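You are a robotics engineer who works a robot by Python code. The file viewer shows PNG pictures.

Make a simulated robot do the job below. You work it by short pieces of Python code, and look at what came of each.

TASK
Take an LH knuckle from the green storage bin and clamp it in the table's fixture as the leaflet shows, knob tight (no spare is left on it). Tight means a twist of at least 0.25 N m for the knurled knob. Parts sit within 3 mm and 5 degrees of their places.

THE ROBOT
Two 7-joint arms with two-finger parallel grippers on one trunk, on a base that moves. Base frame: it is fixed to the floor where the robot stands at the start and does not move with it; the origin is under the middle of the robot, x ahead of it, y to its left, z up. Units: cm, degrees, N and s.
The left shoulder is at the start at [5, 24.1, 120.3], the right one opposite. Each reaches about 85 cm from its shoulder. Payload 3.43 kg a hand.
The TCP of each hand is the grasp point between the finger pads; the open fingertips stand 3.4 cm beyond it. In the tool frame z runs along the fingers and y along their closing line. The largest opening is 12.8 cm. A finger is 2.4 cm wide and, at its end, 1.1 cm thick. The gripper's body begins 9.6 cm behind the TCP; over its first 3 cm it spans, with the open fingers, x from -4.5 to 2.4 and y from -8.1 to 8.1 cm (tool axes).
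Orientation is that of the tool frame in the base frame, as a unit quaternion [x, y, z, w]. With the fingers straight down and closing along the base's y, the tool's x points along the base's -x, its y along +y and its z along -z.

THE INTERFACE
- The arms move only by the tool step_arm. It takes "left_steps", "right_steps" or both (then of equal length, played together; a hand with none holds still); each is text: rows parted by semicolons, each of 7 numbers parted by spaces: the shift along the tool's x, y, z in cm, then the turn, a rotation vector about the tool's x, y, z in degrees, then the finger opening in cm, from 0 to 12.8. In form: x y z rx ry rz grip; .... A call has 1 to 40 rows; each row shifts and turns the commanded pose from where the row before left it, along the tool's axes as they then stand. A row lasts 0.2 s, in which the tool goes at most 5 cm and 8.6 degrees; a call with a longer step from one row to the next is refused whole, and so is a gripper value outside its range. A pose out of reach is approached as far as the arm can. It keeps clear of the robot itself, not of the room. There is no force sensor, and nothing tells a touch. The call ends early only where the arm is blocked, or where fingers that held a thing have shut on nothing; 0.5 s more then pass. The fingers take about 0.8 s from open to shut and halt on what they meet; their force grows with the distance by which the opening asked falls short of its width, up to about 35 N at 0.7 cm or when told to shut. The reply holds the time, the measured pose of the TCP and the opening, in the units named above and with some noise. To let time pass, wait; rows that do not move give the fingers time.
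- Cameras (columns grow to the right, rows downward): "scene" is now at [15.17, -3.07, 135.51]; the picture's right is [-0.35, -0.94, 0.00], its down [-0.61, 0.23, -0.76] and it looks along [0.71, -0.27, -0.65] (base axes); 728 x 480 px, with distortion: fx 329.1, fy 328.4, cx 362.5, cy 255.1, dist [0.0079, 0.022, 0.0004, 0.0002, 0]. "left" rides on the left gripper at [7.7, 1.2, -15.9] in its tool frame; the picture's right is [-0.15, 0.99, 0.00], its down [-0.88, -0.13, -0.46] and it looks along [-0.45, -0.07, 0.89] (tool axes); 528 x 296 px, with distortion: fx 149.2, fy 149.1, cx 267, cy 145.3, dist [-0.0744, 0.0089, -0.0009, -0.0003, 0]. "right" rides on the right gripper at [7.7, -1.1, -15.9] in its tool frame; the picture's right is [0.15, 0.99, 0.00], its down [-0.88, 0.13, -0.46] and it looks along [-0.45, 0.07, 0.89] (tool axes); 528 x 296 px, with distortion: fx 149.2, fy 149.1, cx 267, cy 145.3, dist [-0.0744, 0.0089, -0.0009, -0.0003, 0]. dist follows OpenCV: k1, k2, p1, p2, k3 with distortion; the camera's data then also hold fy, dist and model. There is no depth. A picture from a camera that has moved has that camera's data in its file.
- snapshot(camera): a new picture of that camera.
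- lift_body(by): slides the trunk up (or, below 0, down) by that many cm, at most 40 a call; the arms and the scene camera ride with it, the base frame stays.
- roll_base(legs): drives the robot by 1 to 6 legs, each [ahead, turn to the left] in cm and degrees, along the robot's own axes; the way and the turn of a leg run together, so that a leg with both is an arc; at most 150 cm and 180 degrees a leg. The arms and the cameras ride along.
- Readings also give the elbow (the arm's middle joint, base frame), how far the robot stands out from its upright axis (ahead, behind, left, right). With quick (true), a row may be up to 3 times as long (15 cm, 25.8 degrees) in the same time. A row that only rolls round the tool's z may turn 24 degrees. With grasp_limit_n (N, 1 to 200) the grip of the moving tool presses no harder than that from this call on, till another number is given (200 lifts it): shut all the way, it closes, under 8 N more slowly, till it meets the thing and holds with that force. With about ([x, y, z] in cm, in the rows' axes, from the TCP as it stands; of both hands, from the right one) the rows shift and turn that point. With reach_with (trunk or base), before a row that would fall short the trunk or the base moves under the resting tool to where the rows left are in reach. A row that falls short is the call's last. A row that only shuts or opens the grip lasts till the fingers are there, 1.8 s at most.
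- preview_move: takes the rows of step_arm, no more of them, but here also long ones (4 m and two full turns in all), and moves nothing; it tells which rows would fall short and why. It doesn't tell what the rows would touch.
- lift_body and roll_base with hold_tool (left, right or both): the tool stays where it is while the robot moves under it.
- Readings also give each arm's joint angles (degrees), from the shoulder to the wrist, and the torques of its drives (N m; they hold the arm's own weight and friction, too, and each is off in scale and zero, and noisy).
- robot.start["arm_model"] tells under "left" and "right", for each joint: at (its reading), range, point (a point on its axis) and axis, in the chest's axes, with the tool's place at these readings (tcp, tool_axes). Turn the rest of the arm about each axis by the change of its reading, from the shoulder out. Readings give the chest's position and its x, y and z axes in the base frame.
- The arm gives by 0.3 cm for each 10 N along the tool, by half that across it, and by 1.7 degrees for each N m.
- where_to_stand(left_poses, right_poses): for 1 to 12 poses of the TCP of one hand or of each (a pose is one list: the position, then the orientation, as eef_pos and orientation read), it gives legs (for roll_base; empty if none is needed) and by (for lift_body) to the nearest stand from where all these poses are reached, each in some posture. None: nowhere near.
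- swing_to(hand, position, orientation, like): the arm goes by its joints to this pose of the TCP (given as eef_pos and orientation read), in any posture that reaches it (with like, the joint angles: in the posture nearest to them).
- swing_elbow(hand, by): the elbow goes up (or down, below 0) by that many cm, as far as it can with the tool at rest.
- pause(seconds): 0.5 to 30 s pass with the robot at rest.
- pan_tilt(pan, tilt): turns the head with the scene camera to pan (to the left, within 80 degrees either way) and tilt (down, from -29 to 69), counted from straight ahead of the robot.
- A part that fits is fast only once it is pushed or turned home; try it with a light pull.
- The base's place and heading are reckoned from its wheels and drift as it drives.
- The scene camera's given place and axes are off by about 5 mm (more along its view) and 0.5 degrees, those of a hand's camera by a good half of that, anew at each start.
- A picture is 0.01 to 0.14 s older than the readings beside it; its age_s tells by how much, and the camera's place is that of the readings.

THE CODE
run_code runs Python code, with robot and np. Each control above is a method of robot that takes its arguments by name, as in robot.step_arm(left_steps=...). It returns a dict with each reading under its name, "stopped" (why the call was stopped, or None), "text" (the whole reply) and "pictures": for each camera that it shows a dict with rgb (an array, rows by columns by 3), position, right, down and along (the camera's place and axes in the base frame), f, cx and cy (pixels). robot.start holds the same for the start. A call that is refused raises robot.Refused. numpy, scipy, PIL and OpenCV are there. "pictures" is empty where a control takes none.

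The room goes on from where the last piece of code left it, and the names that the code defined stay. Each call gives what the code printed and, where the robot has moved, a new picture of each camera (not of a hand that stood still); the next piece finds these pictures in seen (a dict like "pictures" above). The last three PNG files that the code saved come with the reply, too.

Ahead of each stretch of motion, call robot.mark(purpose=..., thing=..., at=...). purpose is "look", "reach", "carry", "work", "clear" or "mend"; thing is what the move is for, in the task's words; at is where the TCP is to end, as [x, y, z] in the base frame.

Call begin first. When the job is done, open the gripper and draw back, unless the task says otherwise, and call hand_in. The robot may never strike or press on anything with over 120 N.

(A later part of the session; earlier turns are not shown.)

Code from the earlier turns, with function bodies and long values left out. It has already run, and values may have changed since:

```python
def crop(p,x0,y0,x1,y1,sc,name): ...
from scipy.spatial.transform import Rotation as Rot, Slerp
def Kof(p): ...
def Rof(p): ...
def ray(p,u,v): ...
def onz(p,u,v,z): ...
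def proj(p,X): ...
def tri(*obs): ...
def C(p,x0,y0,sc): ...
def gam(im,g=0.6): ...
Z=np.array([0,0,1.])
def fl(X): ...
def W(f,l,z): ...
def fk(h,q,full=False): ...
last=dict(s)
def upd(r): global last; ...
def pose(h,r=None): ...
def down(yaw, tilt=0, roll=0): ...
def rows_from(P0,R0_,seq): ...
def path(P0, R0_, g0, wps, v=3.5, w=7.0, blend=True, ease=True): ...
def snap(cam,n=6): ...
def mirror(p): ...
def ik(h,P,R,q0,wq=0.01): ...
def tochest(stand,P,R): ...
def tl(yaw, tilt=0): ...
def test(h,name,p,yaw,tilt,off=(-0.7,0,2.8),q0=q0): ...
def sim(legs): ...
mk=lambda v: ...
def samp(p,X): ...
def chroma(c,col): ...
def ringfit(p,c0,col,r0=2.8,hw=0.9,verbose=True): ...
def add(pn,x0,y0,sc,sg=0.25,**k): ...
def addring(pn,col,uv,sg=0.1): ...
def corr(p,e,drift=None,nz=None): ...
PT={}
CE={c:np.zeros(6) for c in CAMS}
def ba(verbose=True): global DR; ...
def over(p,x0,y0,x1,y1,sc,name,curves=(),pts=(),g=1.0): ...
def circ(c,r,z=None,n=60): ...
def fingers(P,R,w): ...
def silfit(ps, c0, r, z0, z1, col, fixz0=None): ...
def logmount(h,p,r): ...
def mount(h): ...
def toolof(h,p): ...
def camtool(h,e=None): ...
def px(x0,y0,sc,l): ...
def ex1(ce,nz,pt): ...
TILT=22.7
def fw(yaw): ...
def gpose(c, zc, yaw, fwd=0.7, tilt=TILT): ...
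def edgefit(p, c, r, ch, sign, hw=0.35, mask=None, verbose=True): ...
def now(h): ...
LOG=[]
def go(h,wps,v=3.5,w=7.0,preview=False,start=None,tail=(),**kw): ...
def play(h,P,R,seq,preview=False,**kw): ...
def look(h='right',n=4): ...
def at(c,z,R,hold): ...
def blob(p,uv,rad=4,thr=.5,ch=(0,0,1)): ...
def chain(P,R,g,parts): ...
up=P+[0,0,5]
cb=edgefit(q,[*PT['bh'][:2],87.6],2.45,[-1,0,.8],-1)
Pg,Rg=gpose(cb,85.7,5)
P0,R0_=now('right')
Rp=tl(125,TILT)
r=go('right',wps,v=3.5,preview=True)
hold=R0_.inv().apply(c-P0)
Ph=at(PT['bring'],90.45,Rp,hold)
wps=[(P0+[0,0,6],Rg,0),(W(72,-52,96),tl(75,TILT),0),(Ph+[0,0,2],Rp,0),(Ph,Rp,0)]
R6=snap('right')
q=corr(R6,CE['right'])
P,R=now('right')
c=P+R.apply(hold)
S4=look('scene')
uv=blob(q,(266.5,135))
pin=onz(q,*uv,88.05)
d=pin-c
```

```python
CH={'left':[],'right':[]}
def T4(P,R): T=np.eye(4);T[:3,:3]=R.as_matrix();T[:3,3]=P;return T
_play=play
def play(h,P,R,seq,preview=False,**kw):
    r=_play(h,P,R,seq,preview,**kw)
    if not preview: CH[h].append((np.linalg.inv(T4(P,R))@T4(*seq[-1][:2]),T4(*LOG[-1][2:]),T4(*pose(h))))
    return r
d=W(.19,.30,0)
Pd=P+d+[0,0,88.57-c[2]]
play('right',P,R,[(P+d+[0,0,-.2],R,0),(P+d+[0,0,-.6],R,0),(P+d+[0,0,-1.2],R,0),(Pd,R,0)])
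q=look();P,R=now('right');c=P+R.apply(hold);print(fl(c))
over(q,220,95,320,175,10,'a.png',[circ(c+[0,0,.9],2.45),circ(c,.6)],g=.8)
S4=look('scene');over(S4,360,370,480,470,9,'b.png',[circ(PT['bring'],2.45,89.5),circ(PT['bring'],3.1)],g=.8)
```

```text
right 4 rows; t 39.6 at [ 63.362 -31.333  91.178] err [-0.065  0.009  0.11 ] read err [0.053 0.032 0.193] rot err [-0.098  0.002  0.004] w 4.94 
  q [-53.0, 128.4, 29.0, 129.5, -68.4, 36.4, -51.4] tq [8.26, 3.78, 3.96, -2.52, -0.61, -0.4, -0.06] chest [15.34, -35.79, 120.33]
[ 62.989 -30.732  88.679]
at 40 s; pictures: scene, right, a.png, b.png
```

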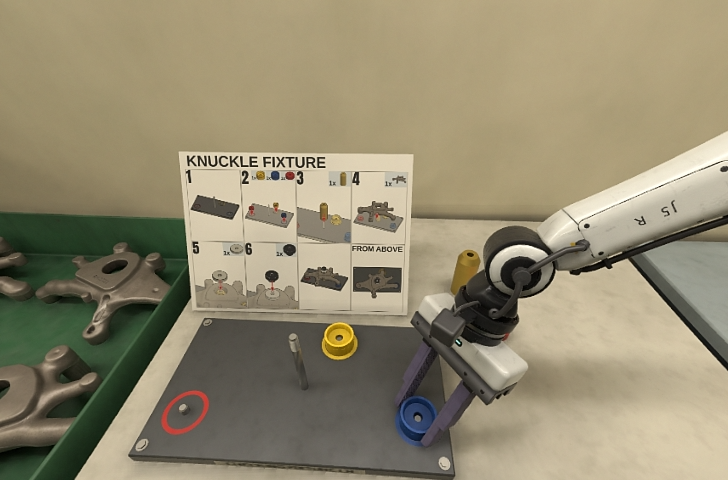

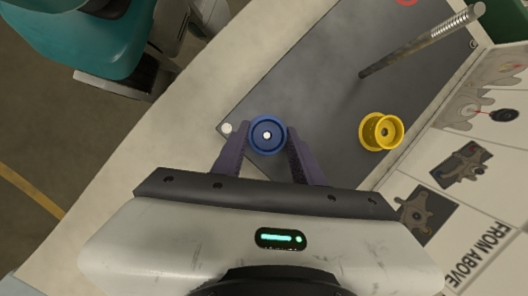

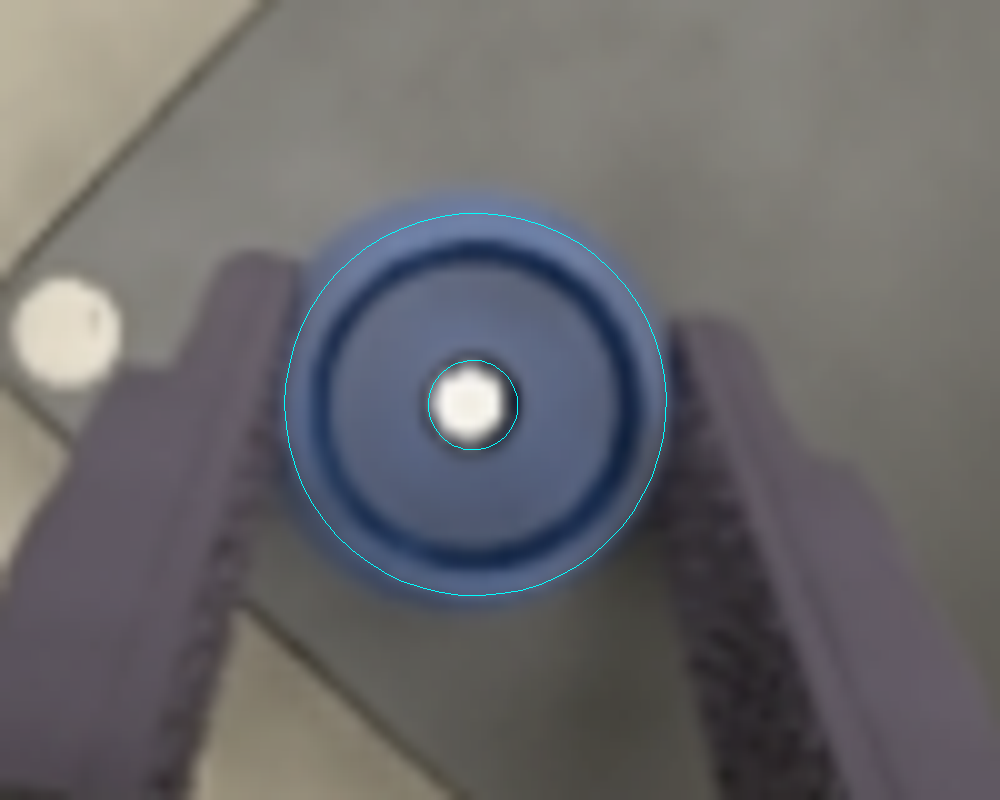

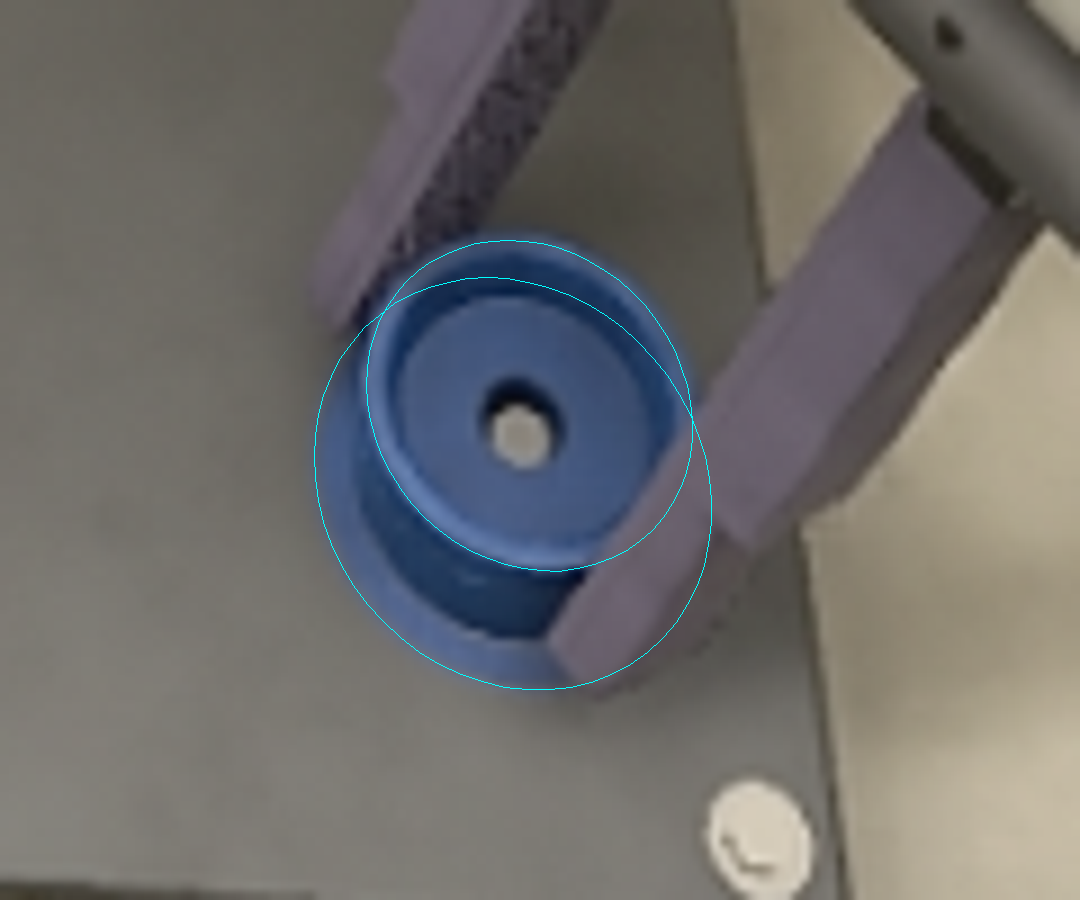

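```python
P,R=now('right')
Pg,Rg=gpose(PT['rh'],85.4,60,fwd=.6)
up=P+[0,0,4]
wps=[(Pg+[0,0,6.5],Rg,7.5),(Pg+[0,0,3.2],Rg,7.5)]
r=play('right',P,R,chain(P,R,0,[7.0,([(up,R,7.5)]+wps,)]),True)
if 'every row' in r['text']:
    robot.mark(purpose='clear',thing='blue support',at=up.round(1).tolist())
    play('right',P,R,chain(P,R,0,[7.0,([(up,R,7.5)],3.5,7,True,False)]))
    robot.mark(purpose='reach',thing='red support',at=Pg.round(1).tolist())
    go('right',wps)
    R7=snap('right');q=corr(R7,CE['right'])
    cr=edgefit(q,PT['rh'],2.45,[0,-1,0],-1)
    over(q,140,30,400,200,5.5,'a.png',[circ(PT['rh'],2.45),circ(PT['rh'],.6),circ(PT['sh'],.6),circ(PT['kh'],.6)])
    S5=snap('scene');over(corr(S5,CE['scene']),150,310,460,470,5,'b.png',[circ(PT['yring'],2.45,89.5),circ(PT['yring'],3.1),circ(PT['bring'],2.45,89.5),circ(PT['bring'],3.1),circ(PT['rring'],3.1)])
    ringfit(corr(S5,CE['scene']),PT['rring'],'r')
```

```text
14 every row is in reach
right 3 rows; t 41.2 at [ 63.441 -31.423  95.071] err [ 0.08  -0.091 -0.107] read err [ 0.175 -0.041  0.052] rot err [ 0.053 -0.511 -0.07 ] w 7.53 
  q [-46.0, 126.1, 30.5, 131.7, -64.1, 42.3, -51.5] tq [8.33, 4.82, 5.14, -0.93, 0.3, -0.33, -0.03] chest [15.53, -35.73, 120.33]
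right 12 rows; t 44.1 at [ 81.226 -46.947  92.062] err [ 0.171  0.298 -0.138] read err [ 0.118  0.285 -0.05 ] rot err [ 0.277  0.29  -0.177] w 7.53 
  q [-11.7, 97.7, -5.9, 114.4, -83.8, 48.7, -14.8] tq [6.96, 11.27, 6.23, 0.24, 0.01, -0.57, 0.08] chest [15.53, -35.72, 120.28]
circle [ 81.371 -46.578  86.682] r 2.491 65 0.015
r [63.383  2.654 86.887] 2.777 90 0.003
at 44 s; pictures: scene, right, a.png, b.png
```

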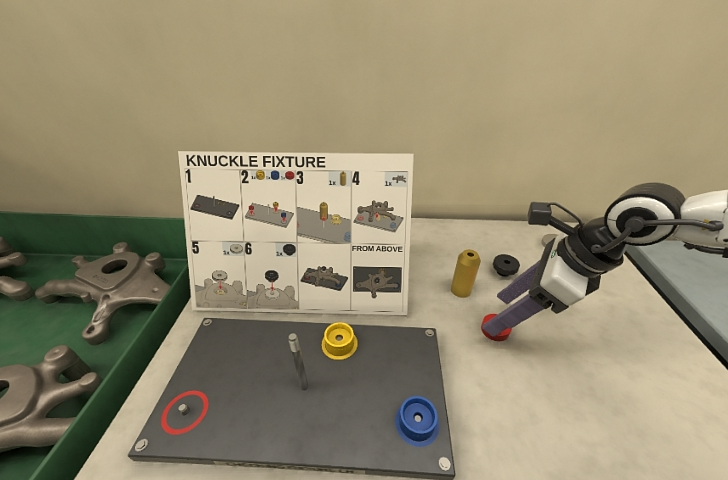

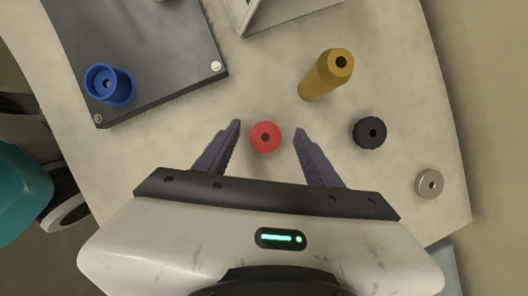

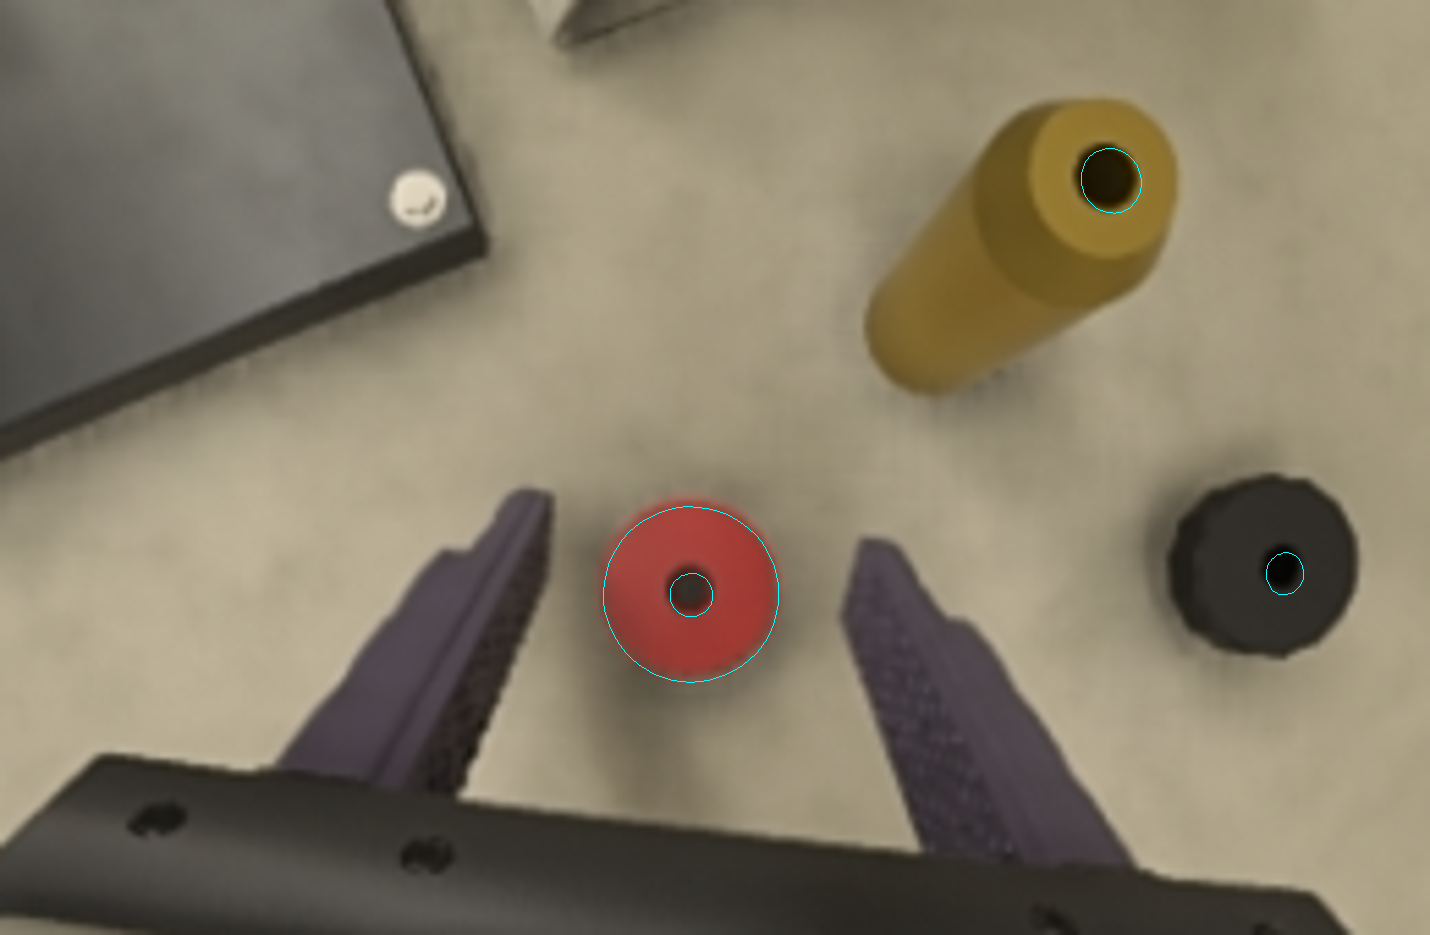

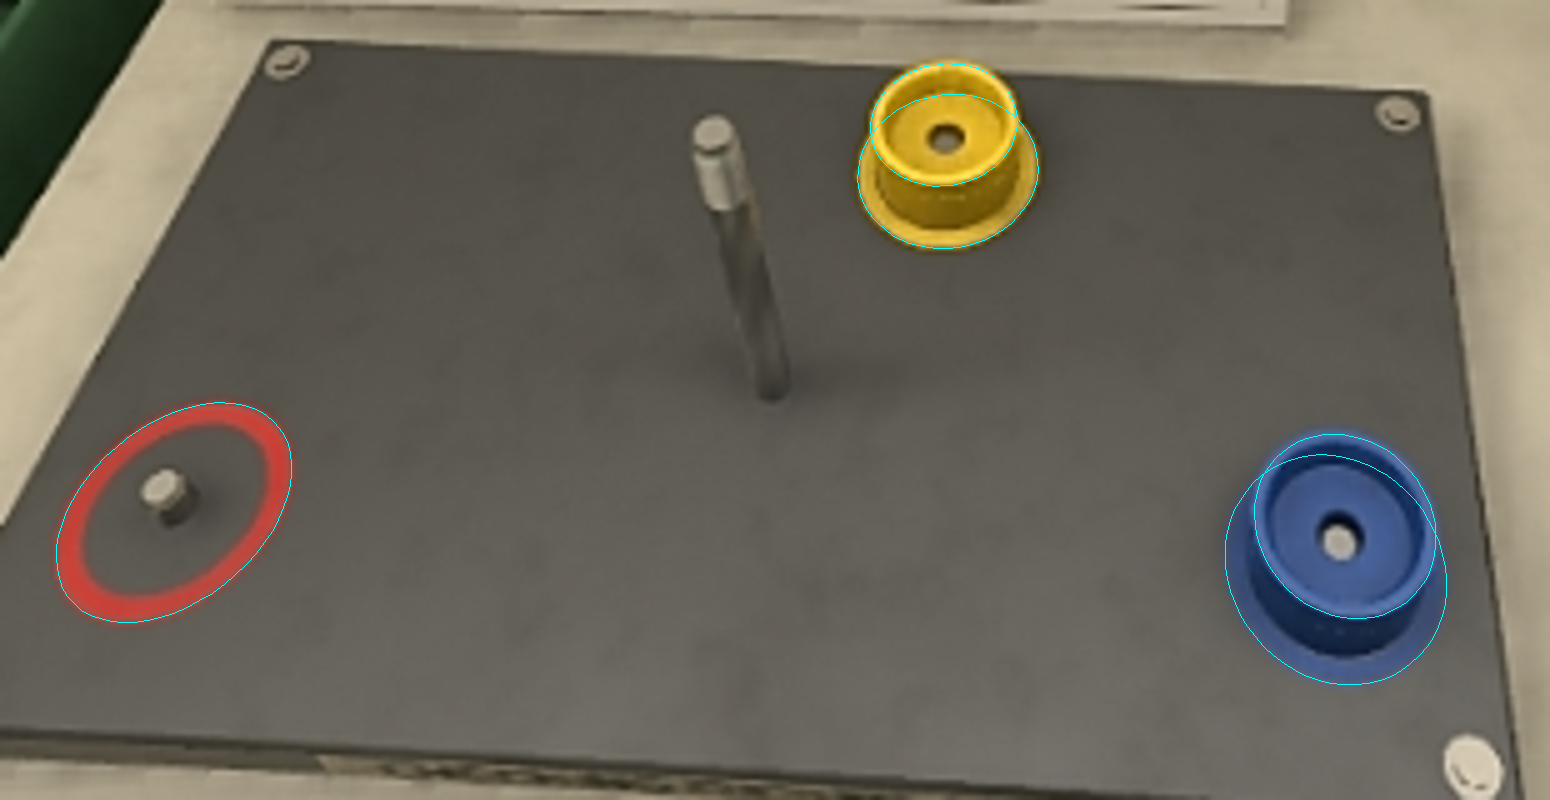

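```python
Pg,Rg=gpose(cr,85.4,60,fwd=.6)
go('right',[(Pg,Rg,6.8)],v=1.4)
q=look();c=edgefit(q,cr,2.45,[0,-1,0],-1)
if np.linalg.norm(c-cr)<.3:
    go('right',[],tail=[0.0])
    q=look();c=edgefit(q,[*c[:2],86.7],.6,[1,.3,0],1);edgefit(q,c,2.45,[1,-1,0],-1)
    P,R=now('right');hold=R.inv().apply(c-P);print('in tool',hold)
over(q,200,80,340,180,8,'a.png',[circ(c,2.45),circ(c,.6)],g=.7)
P0,R0_=now('right');Rp=tl(100,TILT);Ph=at(PT['rring'],90.45,Rp,hold)
wps=[(P0+[0,0,5],Rg,0),(W(72,-24,106.5),tl(80,TILT),0),(W(65,-4,106.5),tl(97,TILT),0),(Ph+[0,0,4],Rp,0),(Ph,Rp,0)]
r=go('right',wps,v=3.8,preview=True)
```

```text
right 4 rows; t 45.3 at [ 81.078 -47.142  89.038] err [ 0.007 -0.045  0.039] read err [-0.076 -0.148  0.12 ] rot err [-0.293 -0.099  0.338] w 6.93 
  q [-24.6, 97.8, 1.3, 113.3, -86.9, 43.5, -14.6] tq [6.65, 10.13, 6.53, -0.04, 0.04, -0.62, -0.02] chest [15.52, -35.73, 120.3]
circle [ 81.34  -46.581  86.682] r 2.492 53 0.013
right 1 rows; t 46.4 at [ 81.115 -47.134  89.047] err [0.037 0.008 0.009] read err [-0.052 -0.102  0.082] rot err [ 0.052 -0.006  0.011] w 4.93 
  q [-24.7, 97.7, 1.3, 113.3, -86.8, 43.5, -14.8] tq [6.56, 9.89, 6.46, 0.11, 0.11, -0.53, -0.01] chest [15.53, -35.73, 120.3]
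circle [ 81.497 -46.587  86.7  ] r 0.641 72 0.011
circle [ 81.489 -46.605  86.7  ] r 2.45 69 0.009
in tool [-0.287  0.053  2.422]
20 right hand would fall short: row 13, 14, 15, 16, 17, 18, 19 (row 13: joint 1, 2 at its end (1 is at the shoulder); short by 1.0 cm and 1.0 degrees; another posture of the arm reaches the last pose; with reach_with the robot looks for a place from which the rows are in reach)
at 46 s; pictures: scene, right, a.png
```

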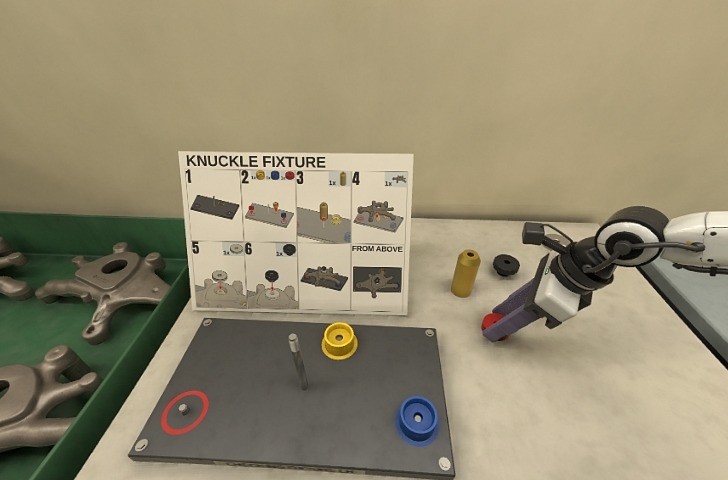

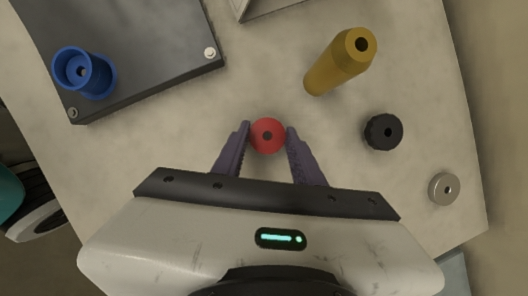

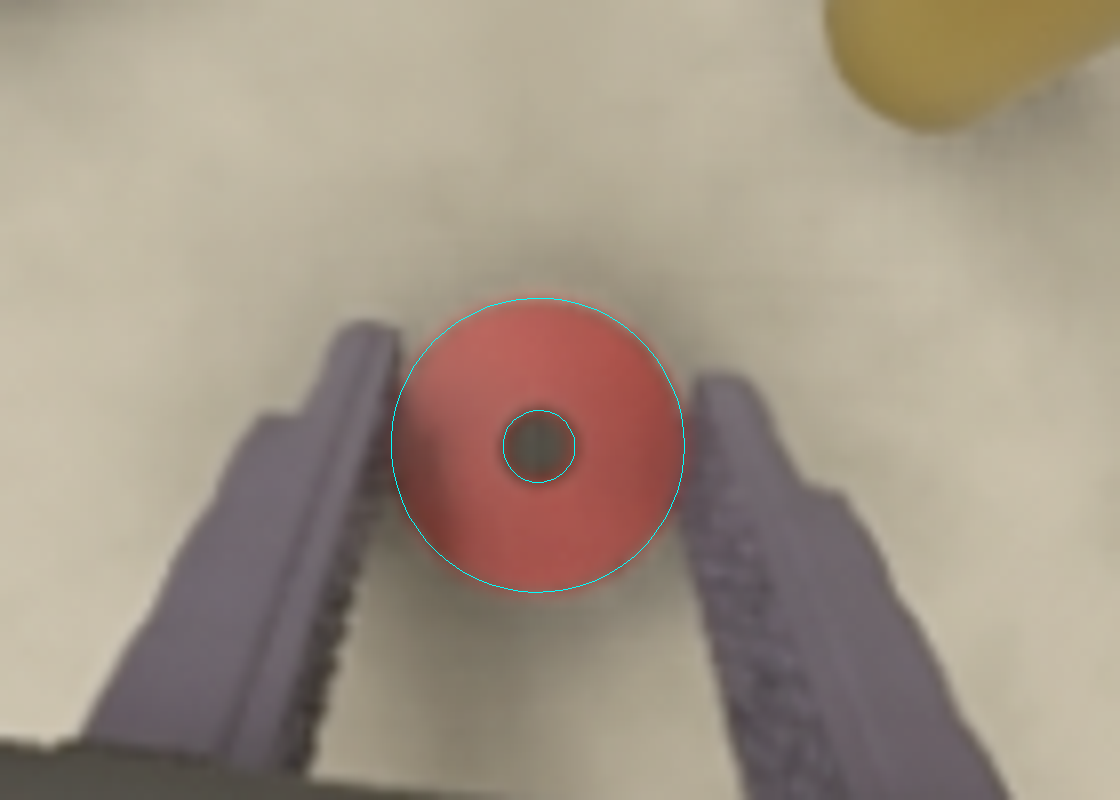

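```python
def chestT(): return np.array(last['chest position']),Rot.from_matrix(np.array(last['chest axes']).T)
def ikw(h,P,R,q0,**k):
    c,Rc=chestT();return ik(h,Rc.inv().apply(P-c),Rc.inv()*R,np.array(q0,float),**k)
def fkw(h,q):
    c,Rc=chestT();P,T,pts=fk(h,q,True);return c+Rc.apply(P),Rc*Rot.from_matrix(T),c+Rc.apply(pts)
Pa=P0+W(-3,3,13)
qa,e=ikw('right',Pa,Rg,last['right_joint angles']);print(qa,e)
Pb=W(64,-1,107)
for q0 in ([80,25,-70,95,-100,80,0],[100,35,-85,95,-80,65,0]):
    qb,e=ikw('right',Pb,Rp,q0);print(qb,e)
    for t in np.linspace(0,1,11):
        P,R,pts=fkw('right',qa+(qb-qa)*t);print(fl(P).round(1),'tilt',np.degrees(np.arccos((R*Rg.inv()).apply(Z)[2])).round(0),'elbow',fl(pts[3]).round(0))
print(fl(pose('left')[0]))
```

```text
[  4.776 110.448  -9.603 123.615 -71.538  52.799  -8.894] 0.00028901462859128474
[ 86.571   8.564 -70.532  91.311 -95.162  86.389   4.961] 6.122720740445765e-05
[ 78.1 -44.1 102. ] tilt 0.0 elbow [ 54. -74. 131.]
[ 79.3 -43.5 101.2] tilt 7.0 elbow [ 55. -75. 126.]
[ 80.1 -41.2 100.1] tilt 14.0 elbow [ 56. -75. 120.]
[ 80.4 -37.3  99.2] tilt 19.0 elbow [ 58. -74. 116.]
[ 80.2 -32.2  99. ] tilt 24.0 elbow [ 61. -71. 112.]
[ 79.3 -26.2  99.4] tilt 26.0 elbow [ 64. -66. 110.]
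[ 77.4 -20.  100.6] tilt 26.0 elbow [ 67. -61. 109.]
[ 74.7 -14.1 102.3] tilt 24.0 elbow [ 70. -55. 110.]
[ 71.4  -8.8 104.1] tilt 19.0 elbow [ 72. -49. 112.]
[ 67.7  -4.4 105.7] tilt 10.0 elbow [ 72. -44. 115.]
[ 64.  -1. 107.] tilt 0.0 elbow [ 71. -38. 119.]
[101.96   11.33  -88.886  91.308 -79.828  70.517   4.255] 7.157239680605404e-05
[ 78.1 -44.1 102. ] tilt 0.0 elbow [ 54. -74. 131.]
[ 79.3 -43.1 101.5] tilt 9.0 elbow [ 54. -76. 126.]
[ 80.1 -40.2 100.7] tilt 17.0 elbow [ 56. -75. 121.]
[ 80.3 -35.6 100.4] tilt 25.0 elbow [ 58. -74. 116.]
[ 79.8 -29.8 100.8] tilt 30.0 elbow [ 61. -71. 113.]
[ 78.4 -23.4 101.9] tilt 33.0 elbow [ 65. -66. 112.]
[ 76.  -17.1 103.4] tilt 32.0 elbow [ 68. -61. 112.]
[ 72.8 -11.4 105. ] tilt 29.0 elbow [ 71. -56. 114.]
[ 69.3  -6.8 106.2] tilt 22.0 elbow [ 73. -50. 117.]
[ 66.2  -3.4 106.9] tilt 12.0 elbow [ 73. -45. 122.]
[ 64.  -1. 107.] tilt 0.0 elbow [ 71. -39. 127.]
[ 44.666  12.788 115.88 ]
at 46 s; pictures: none, as the robot has not moved
```

```python
robot.mark(purpose='carry',thing='red support',at=(Ph-[0,0,1.85]).round(1).tolist())
go('right',[(P0+[0,0,5],Rg,0)],v=3)
print(last['right_elbow'])
r=upd(robot.swing_elbow(hand='right',by=round(112-last['right_elbow'][2],1)));print(r['right_elbow'],r['right_joint angles'],fl(r['right_eef_pos']),r['t'])
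wps=wps[1:]
r=go('right',wps,v=3.8,preview=True)
```

```text
right 3 rows; t 47.4 at [ 81.051 -47.139  94.148] err [-0.064 -0.005  0.101] read err [-0.061 -0.099  0.063] rot err [-0.276 -0.124 -0.166] w 4.93 
  q [-6.1, 103.3, -11.8, 115.8, -79.3, 46.1, -15.5] tq [6.91, 10.85, 6.89, -0.82, 0.2, -0.53, -0.01] chest [15.53, -35.73, 120.35]
[25.32, -89.67, 126.96]
[24.02, -90.43, 120.91] [46.2, 92.0, -55.5, 115.7, -87.7, 58.9, -13.7] [ 80.991 -47.43   94.09 ] 50.4
18 every row is in reach
at 50 s; pictures: scene, right
```

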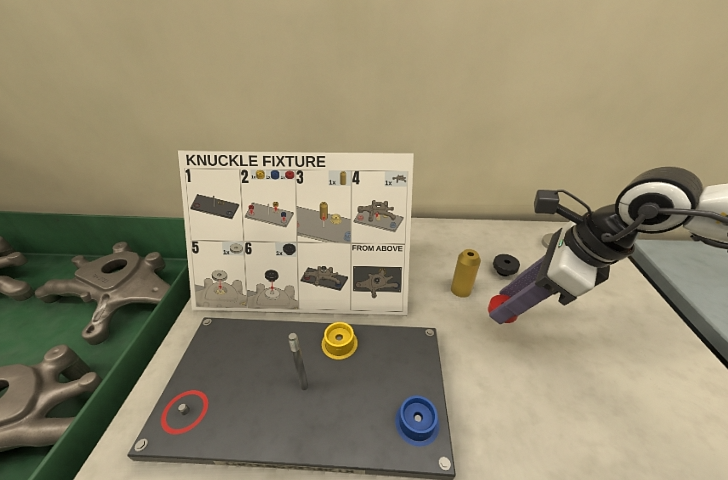

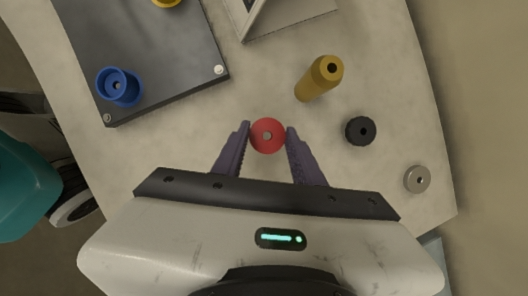

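```python
go('right',wps,v=3.8)
R8=snap('right');q=corr(R8,CE['right']);P,R=now('right');c=P+R.apply(hold);print(fl(c))
over(q,220,95,320,175,10,'a.png',[circ(c,2.45),circ(c,.6),circ(PT['rring'],3.1)],g=.8)
S4=look('scene');over(S4,120,360,240,460,9,'b.png',[circ(c,2.45),circ(c-[0,0,1.7],2.45),circ(PT['rring'],3.1)],g=.8)
uv=blob(q,(266.5,135));pin=onz(q,*uv,88.05);d=pin-c;d[2]=0;print(uv,fl(pin),fl(d))
```

```text
right 18 rows; t 54.4 at [63.266  1.789 92.935] err [-0.184 -0.185  0.14 ] read err [-0.153 -0.029  0.205] rot err [ 0.399  0.012 -0.118] w 4.93 
  q [69.6, 4.6, -75.5, 86.8, -111.8, 77.7, 1.1] tq [14.2, -2.23, 6.88, 2.31, -0.05, -0.66, 0.07] chest [15.46, -35.78, 120.19]
[63.202  2.475 90.595]
[265.954 133.632] [63.148  2.697 88.05 ] [-0.054  0.222  0.   ]
at 54 s; pictures: scene, right, a.png, b.png
```

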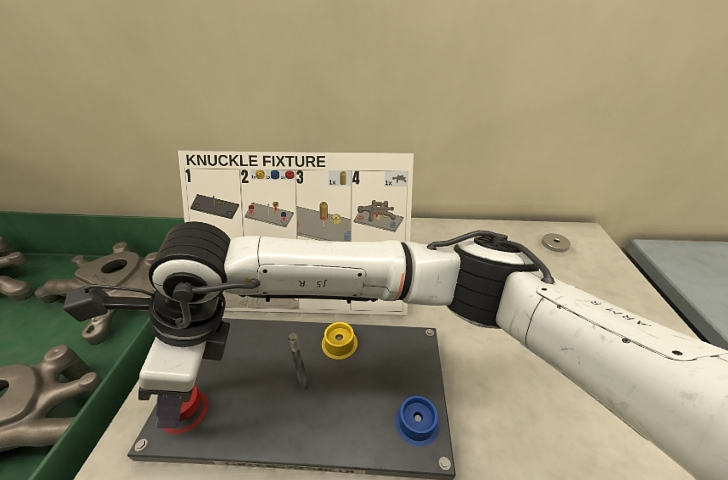

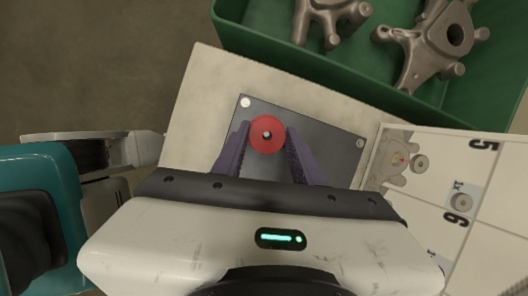

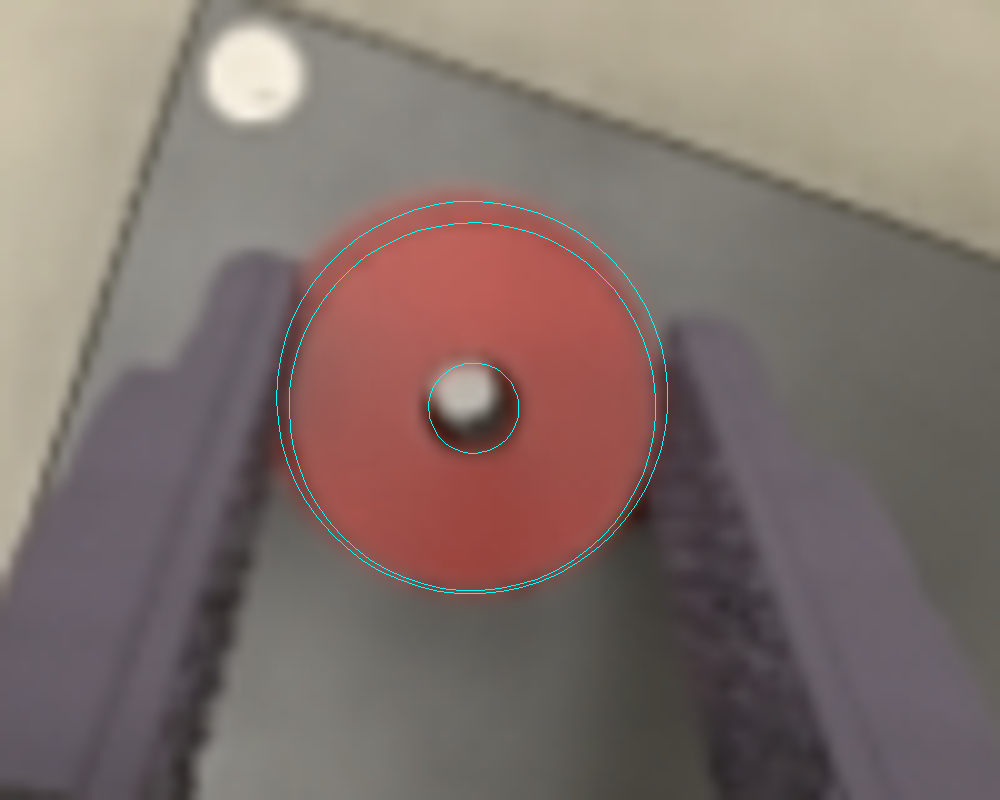

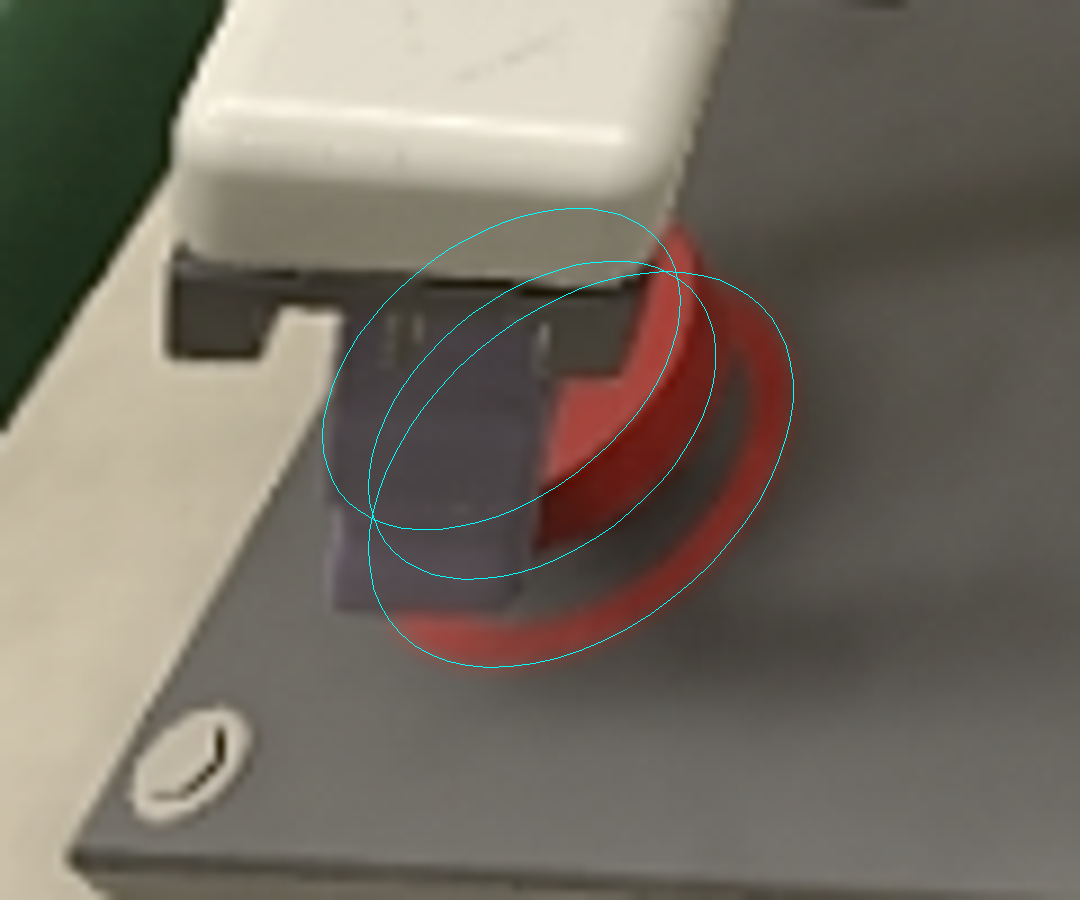

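```python
d=W(-.03,.24,0)
Pd=P+d+[0,0,88.57-c[2]]
play('right',P,R,[(P+d+[0,0,-.3],R,0),(P+d+[0,0,-.8],R,0),(P+d+[0,0,-1.4],R,0),(Pd,R,0)])
q=look();P,R=now('right');c=P+R.apply(hold);print(fl(c))
over(q,220,95,320,175,10,'a.png',[circ(c,2.45),circ(c,.6)],g=.8)
S4=look('scene');over(S4,120,360,240,460,9,'b.png',[circ(PT['rring'],2.45,88.6),circ(PT['rring'],3.1)],g=.8)
```

```text
right 4 rows; t 55.5 at [63.233  2.137 91.224] err [-0.003  0.108  0.313] read err [-0.108  0.269  0.389] rot err [0.071 0.045 0.036] w 4.93 
  q [68.0, 4.5, -76.8, 85.9, -113.2, 75.7, 0.6] tq [13.09, -1.18, 6.08, 2.32, 0.11, 0.05, -0.02] chest [15.47, -35.76, 120.19]
[63.167  2.825 88.884]
at 56 s; pictures: scene, right, a.png, b.png
```

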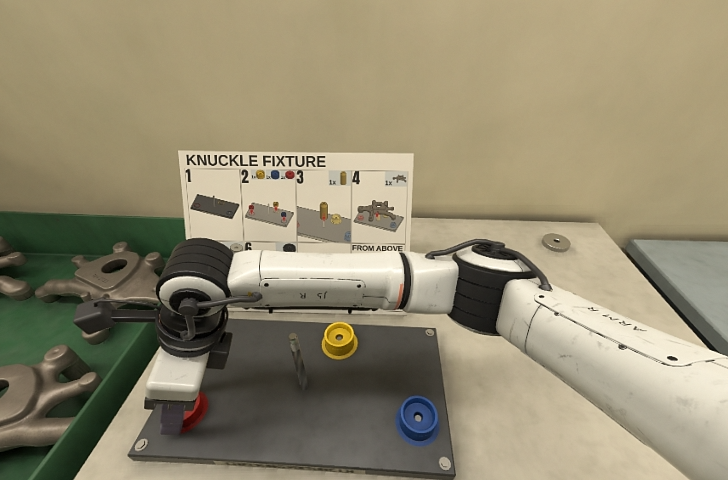

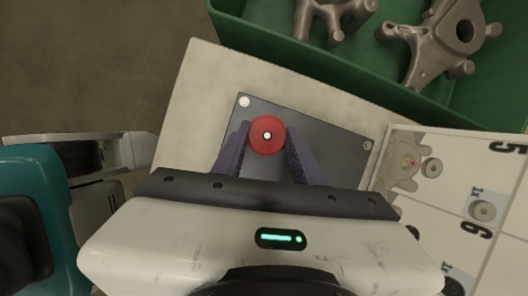

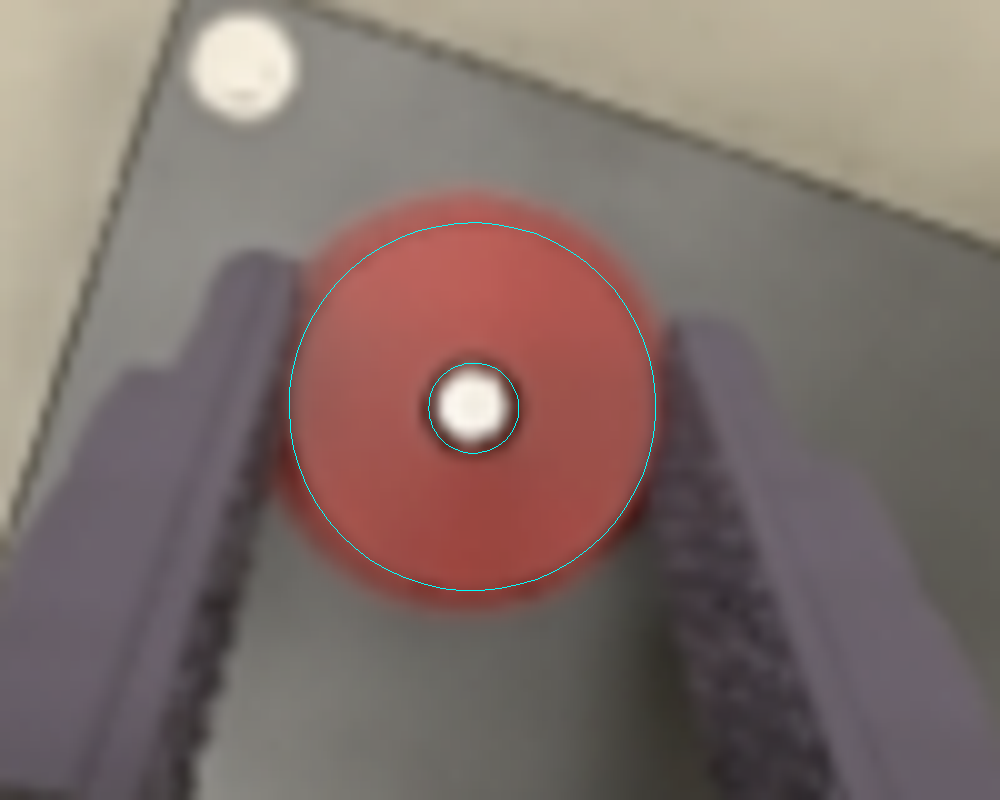

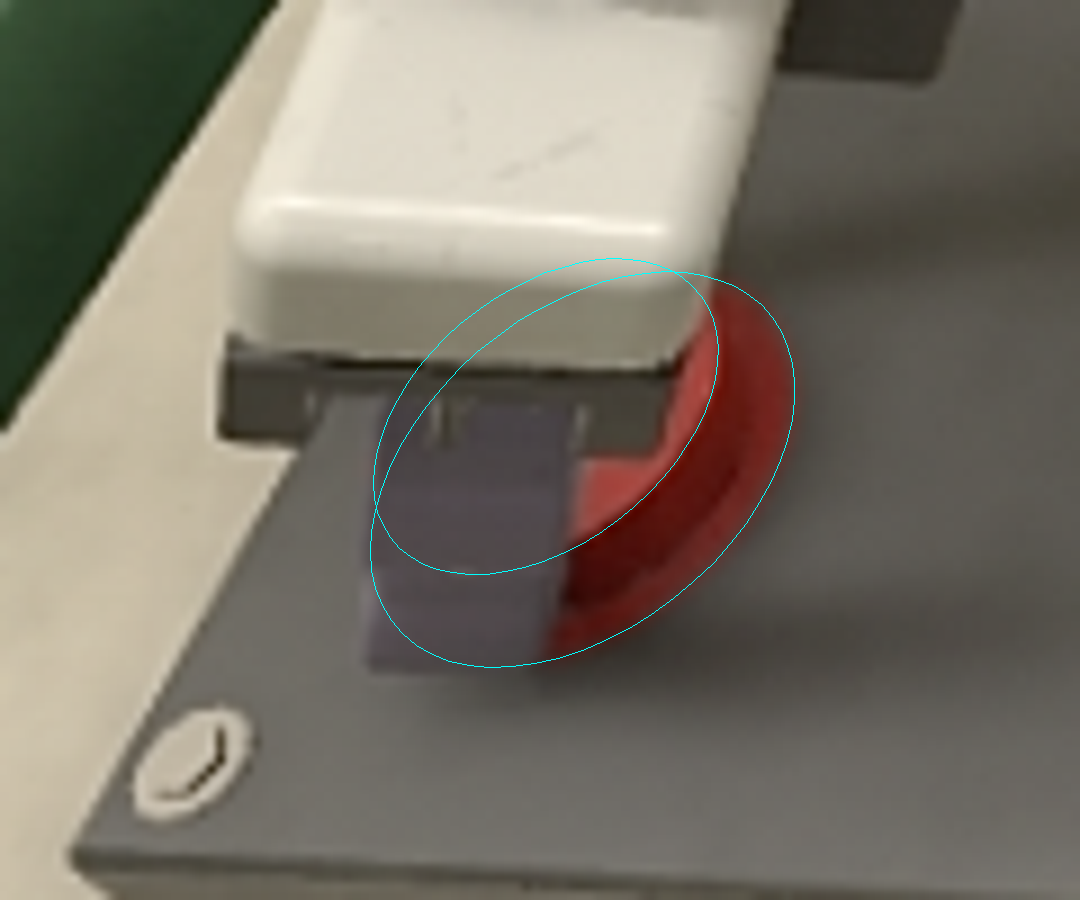

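```python
P,R=now('right')
Pg,Rg=gpose(PT['sh'],89.2,40,fwd=.85)
up=P+[0,0,9]
wps=[(W(65,-3,106.5),tl(97,TILT),7),(W(74,-24,106.5),tl(70,TILT),7),(Pg+[0,0,10],Rg,7),(Pg+[0,0,6.5],Rg,7)]
r=play('right',P,R,chain(P,R,0,[7.0,([(up,R,7)]+wps,)]),True)
if 'every row' in r['text']:
    robot.mark(purpose='clear',thing='red support',at=up.round(1).tolist())
    play('right',P,R,chain(P,R,0,[7.0,([(up,R,7)],3.5,7,True,False)]))
    R9=snap('right')
    robot.mark(purpose='reach',thing='brass sleeve',at=Pg.round(1).tolist())
    go('right',wps,v=3.8)
    R10=snap('right');q=corr(R10,CE['right'])
    cs_=edgefit(q,PT['sh'],.6,[1,1,0],1)
    over(q,140,30,400,200,5.5,'a.png',[circ(PT['sh'],2.0,93.2),circ(PT['sh'],.6),circ(PT['kh'],.6)])
    S6=snap('scene');over(corr(S6,CE['scene']),150,310,460,470,5,'b.png',[circ(PT['yring'],2.45,89.5),circ(PT['bring'],2.45,89.5),circ(PT['rring'],2.45,88.6),circ(PT['rring'],3.1)])
    crop(gam(R9['rgb'],.8),180,0,528,200,4,'c.png')
```

```text
22 every row is in reach
right 4 rows; t 57.2 at [ 63.183   2.115 100.02 ] err [-0.05  -0.021 -0.203] read err [-0.017  0.045 -0.164] rot err [-0.521 -0.016 -0.04 ] w 7.02 
  q [76.7, 3.1, -71.0, 86.9, -106.0, 84.2, 2.8] tq [14.2, -1.56, 6.58, 1.36, 0.04, -0.58, -0.02] chest [15.46, -35.77, 120.18]
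right 17 rows; t 61.1 at [ 90.846 -42.604  99.113] err [ 0.19   0.132 -0.187] read err [ 0.288 -0.02  -0.11 ] rot err [0.351 0.515 0.293] w 7.02 
  q [58.7, 70.0, -50.2, 99.7, -101.3, 79.0, 8.5] tq [10.65, 5.94, 7.11, 1.12, -0.11, -0.5, 0.06] chest [15.52, -35.82, 120.38]
circle [ 91.236 -41.99   94.741] r 0.589 72 0.009
at 61 s; pictures: scene, right, a.png, b.png, c.png
```

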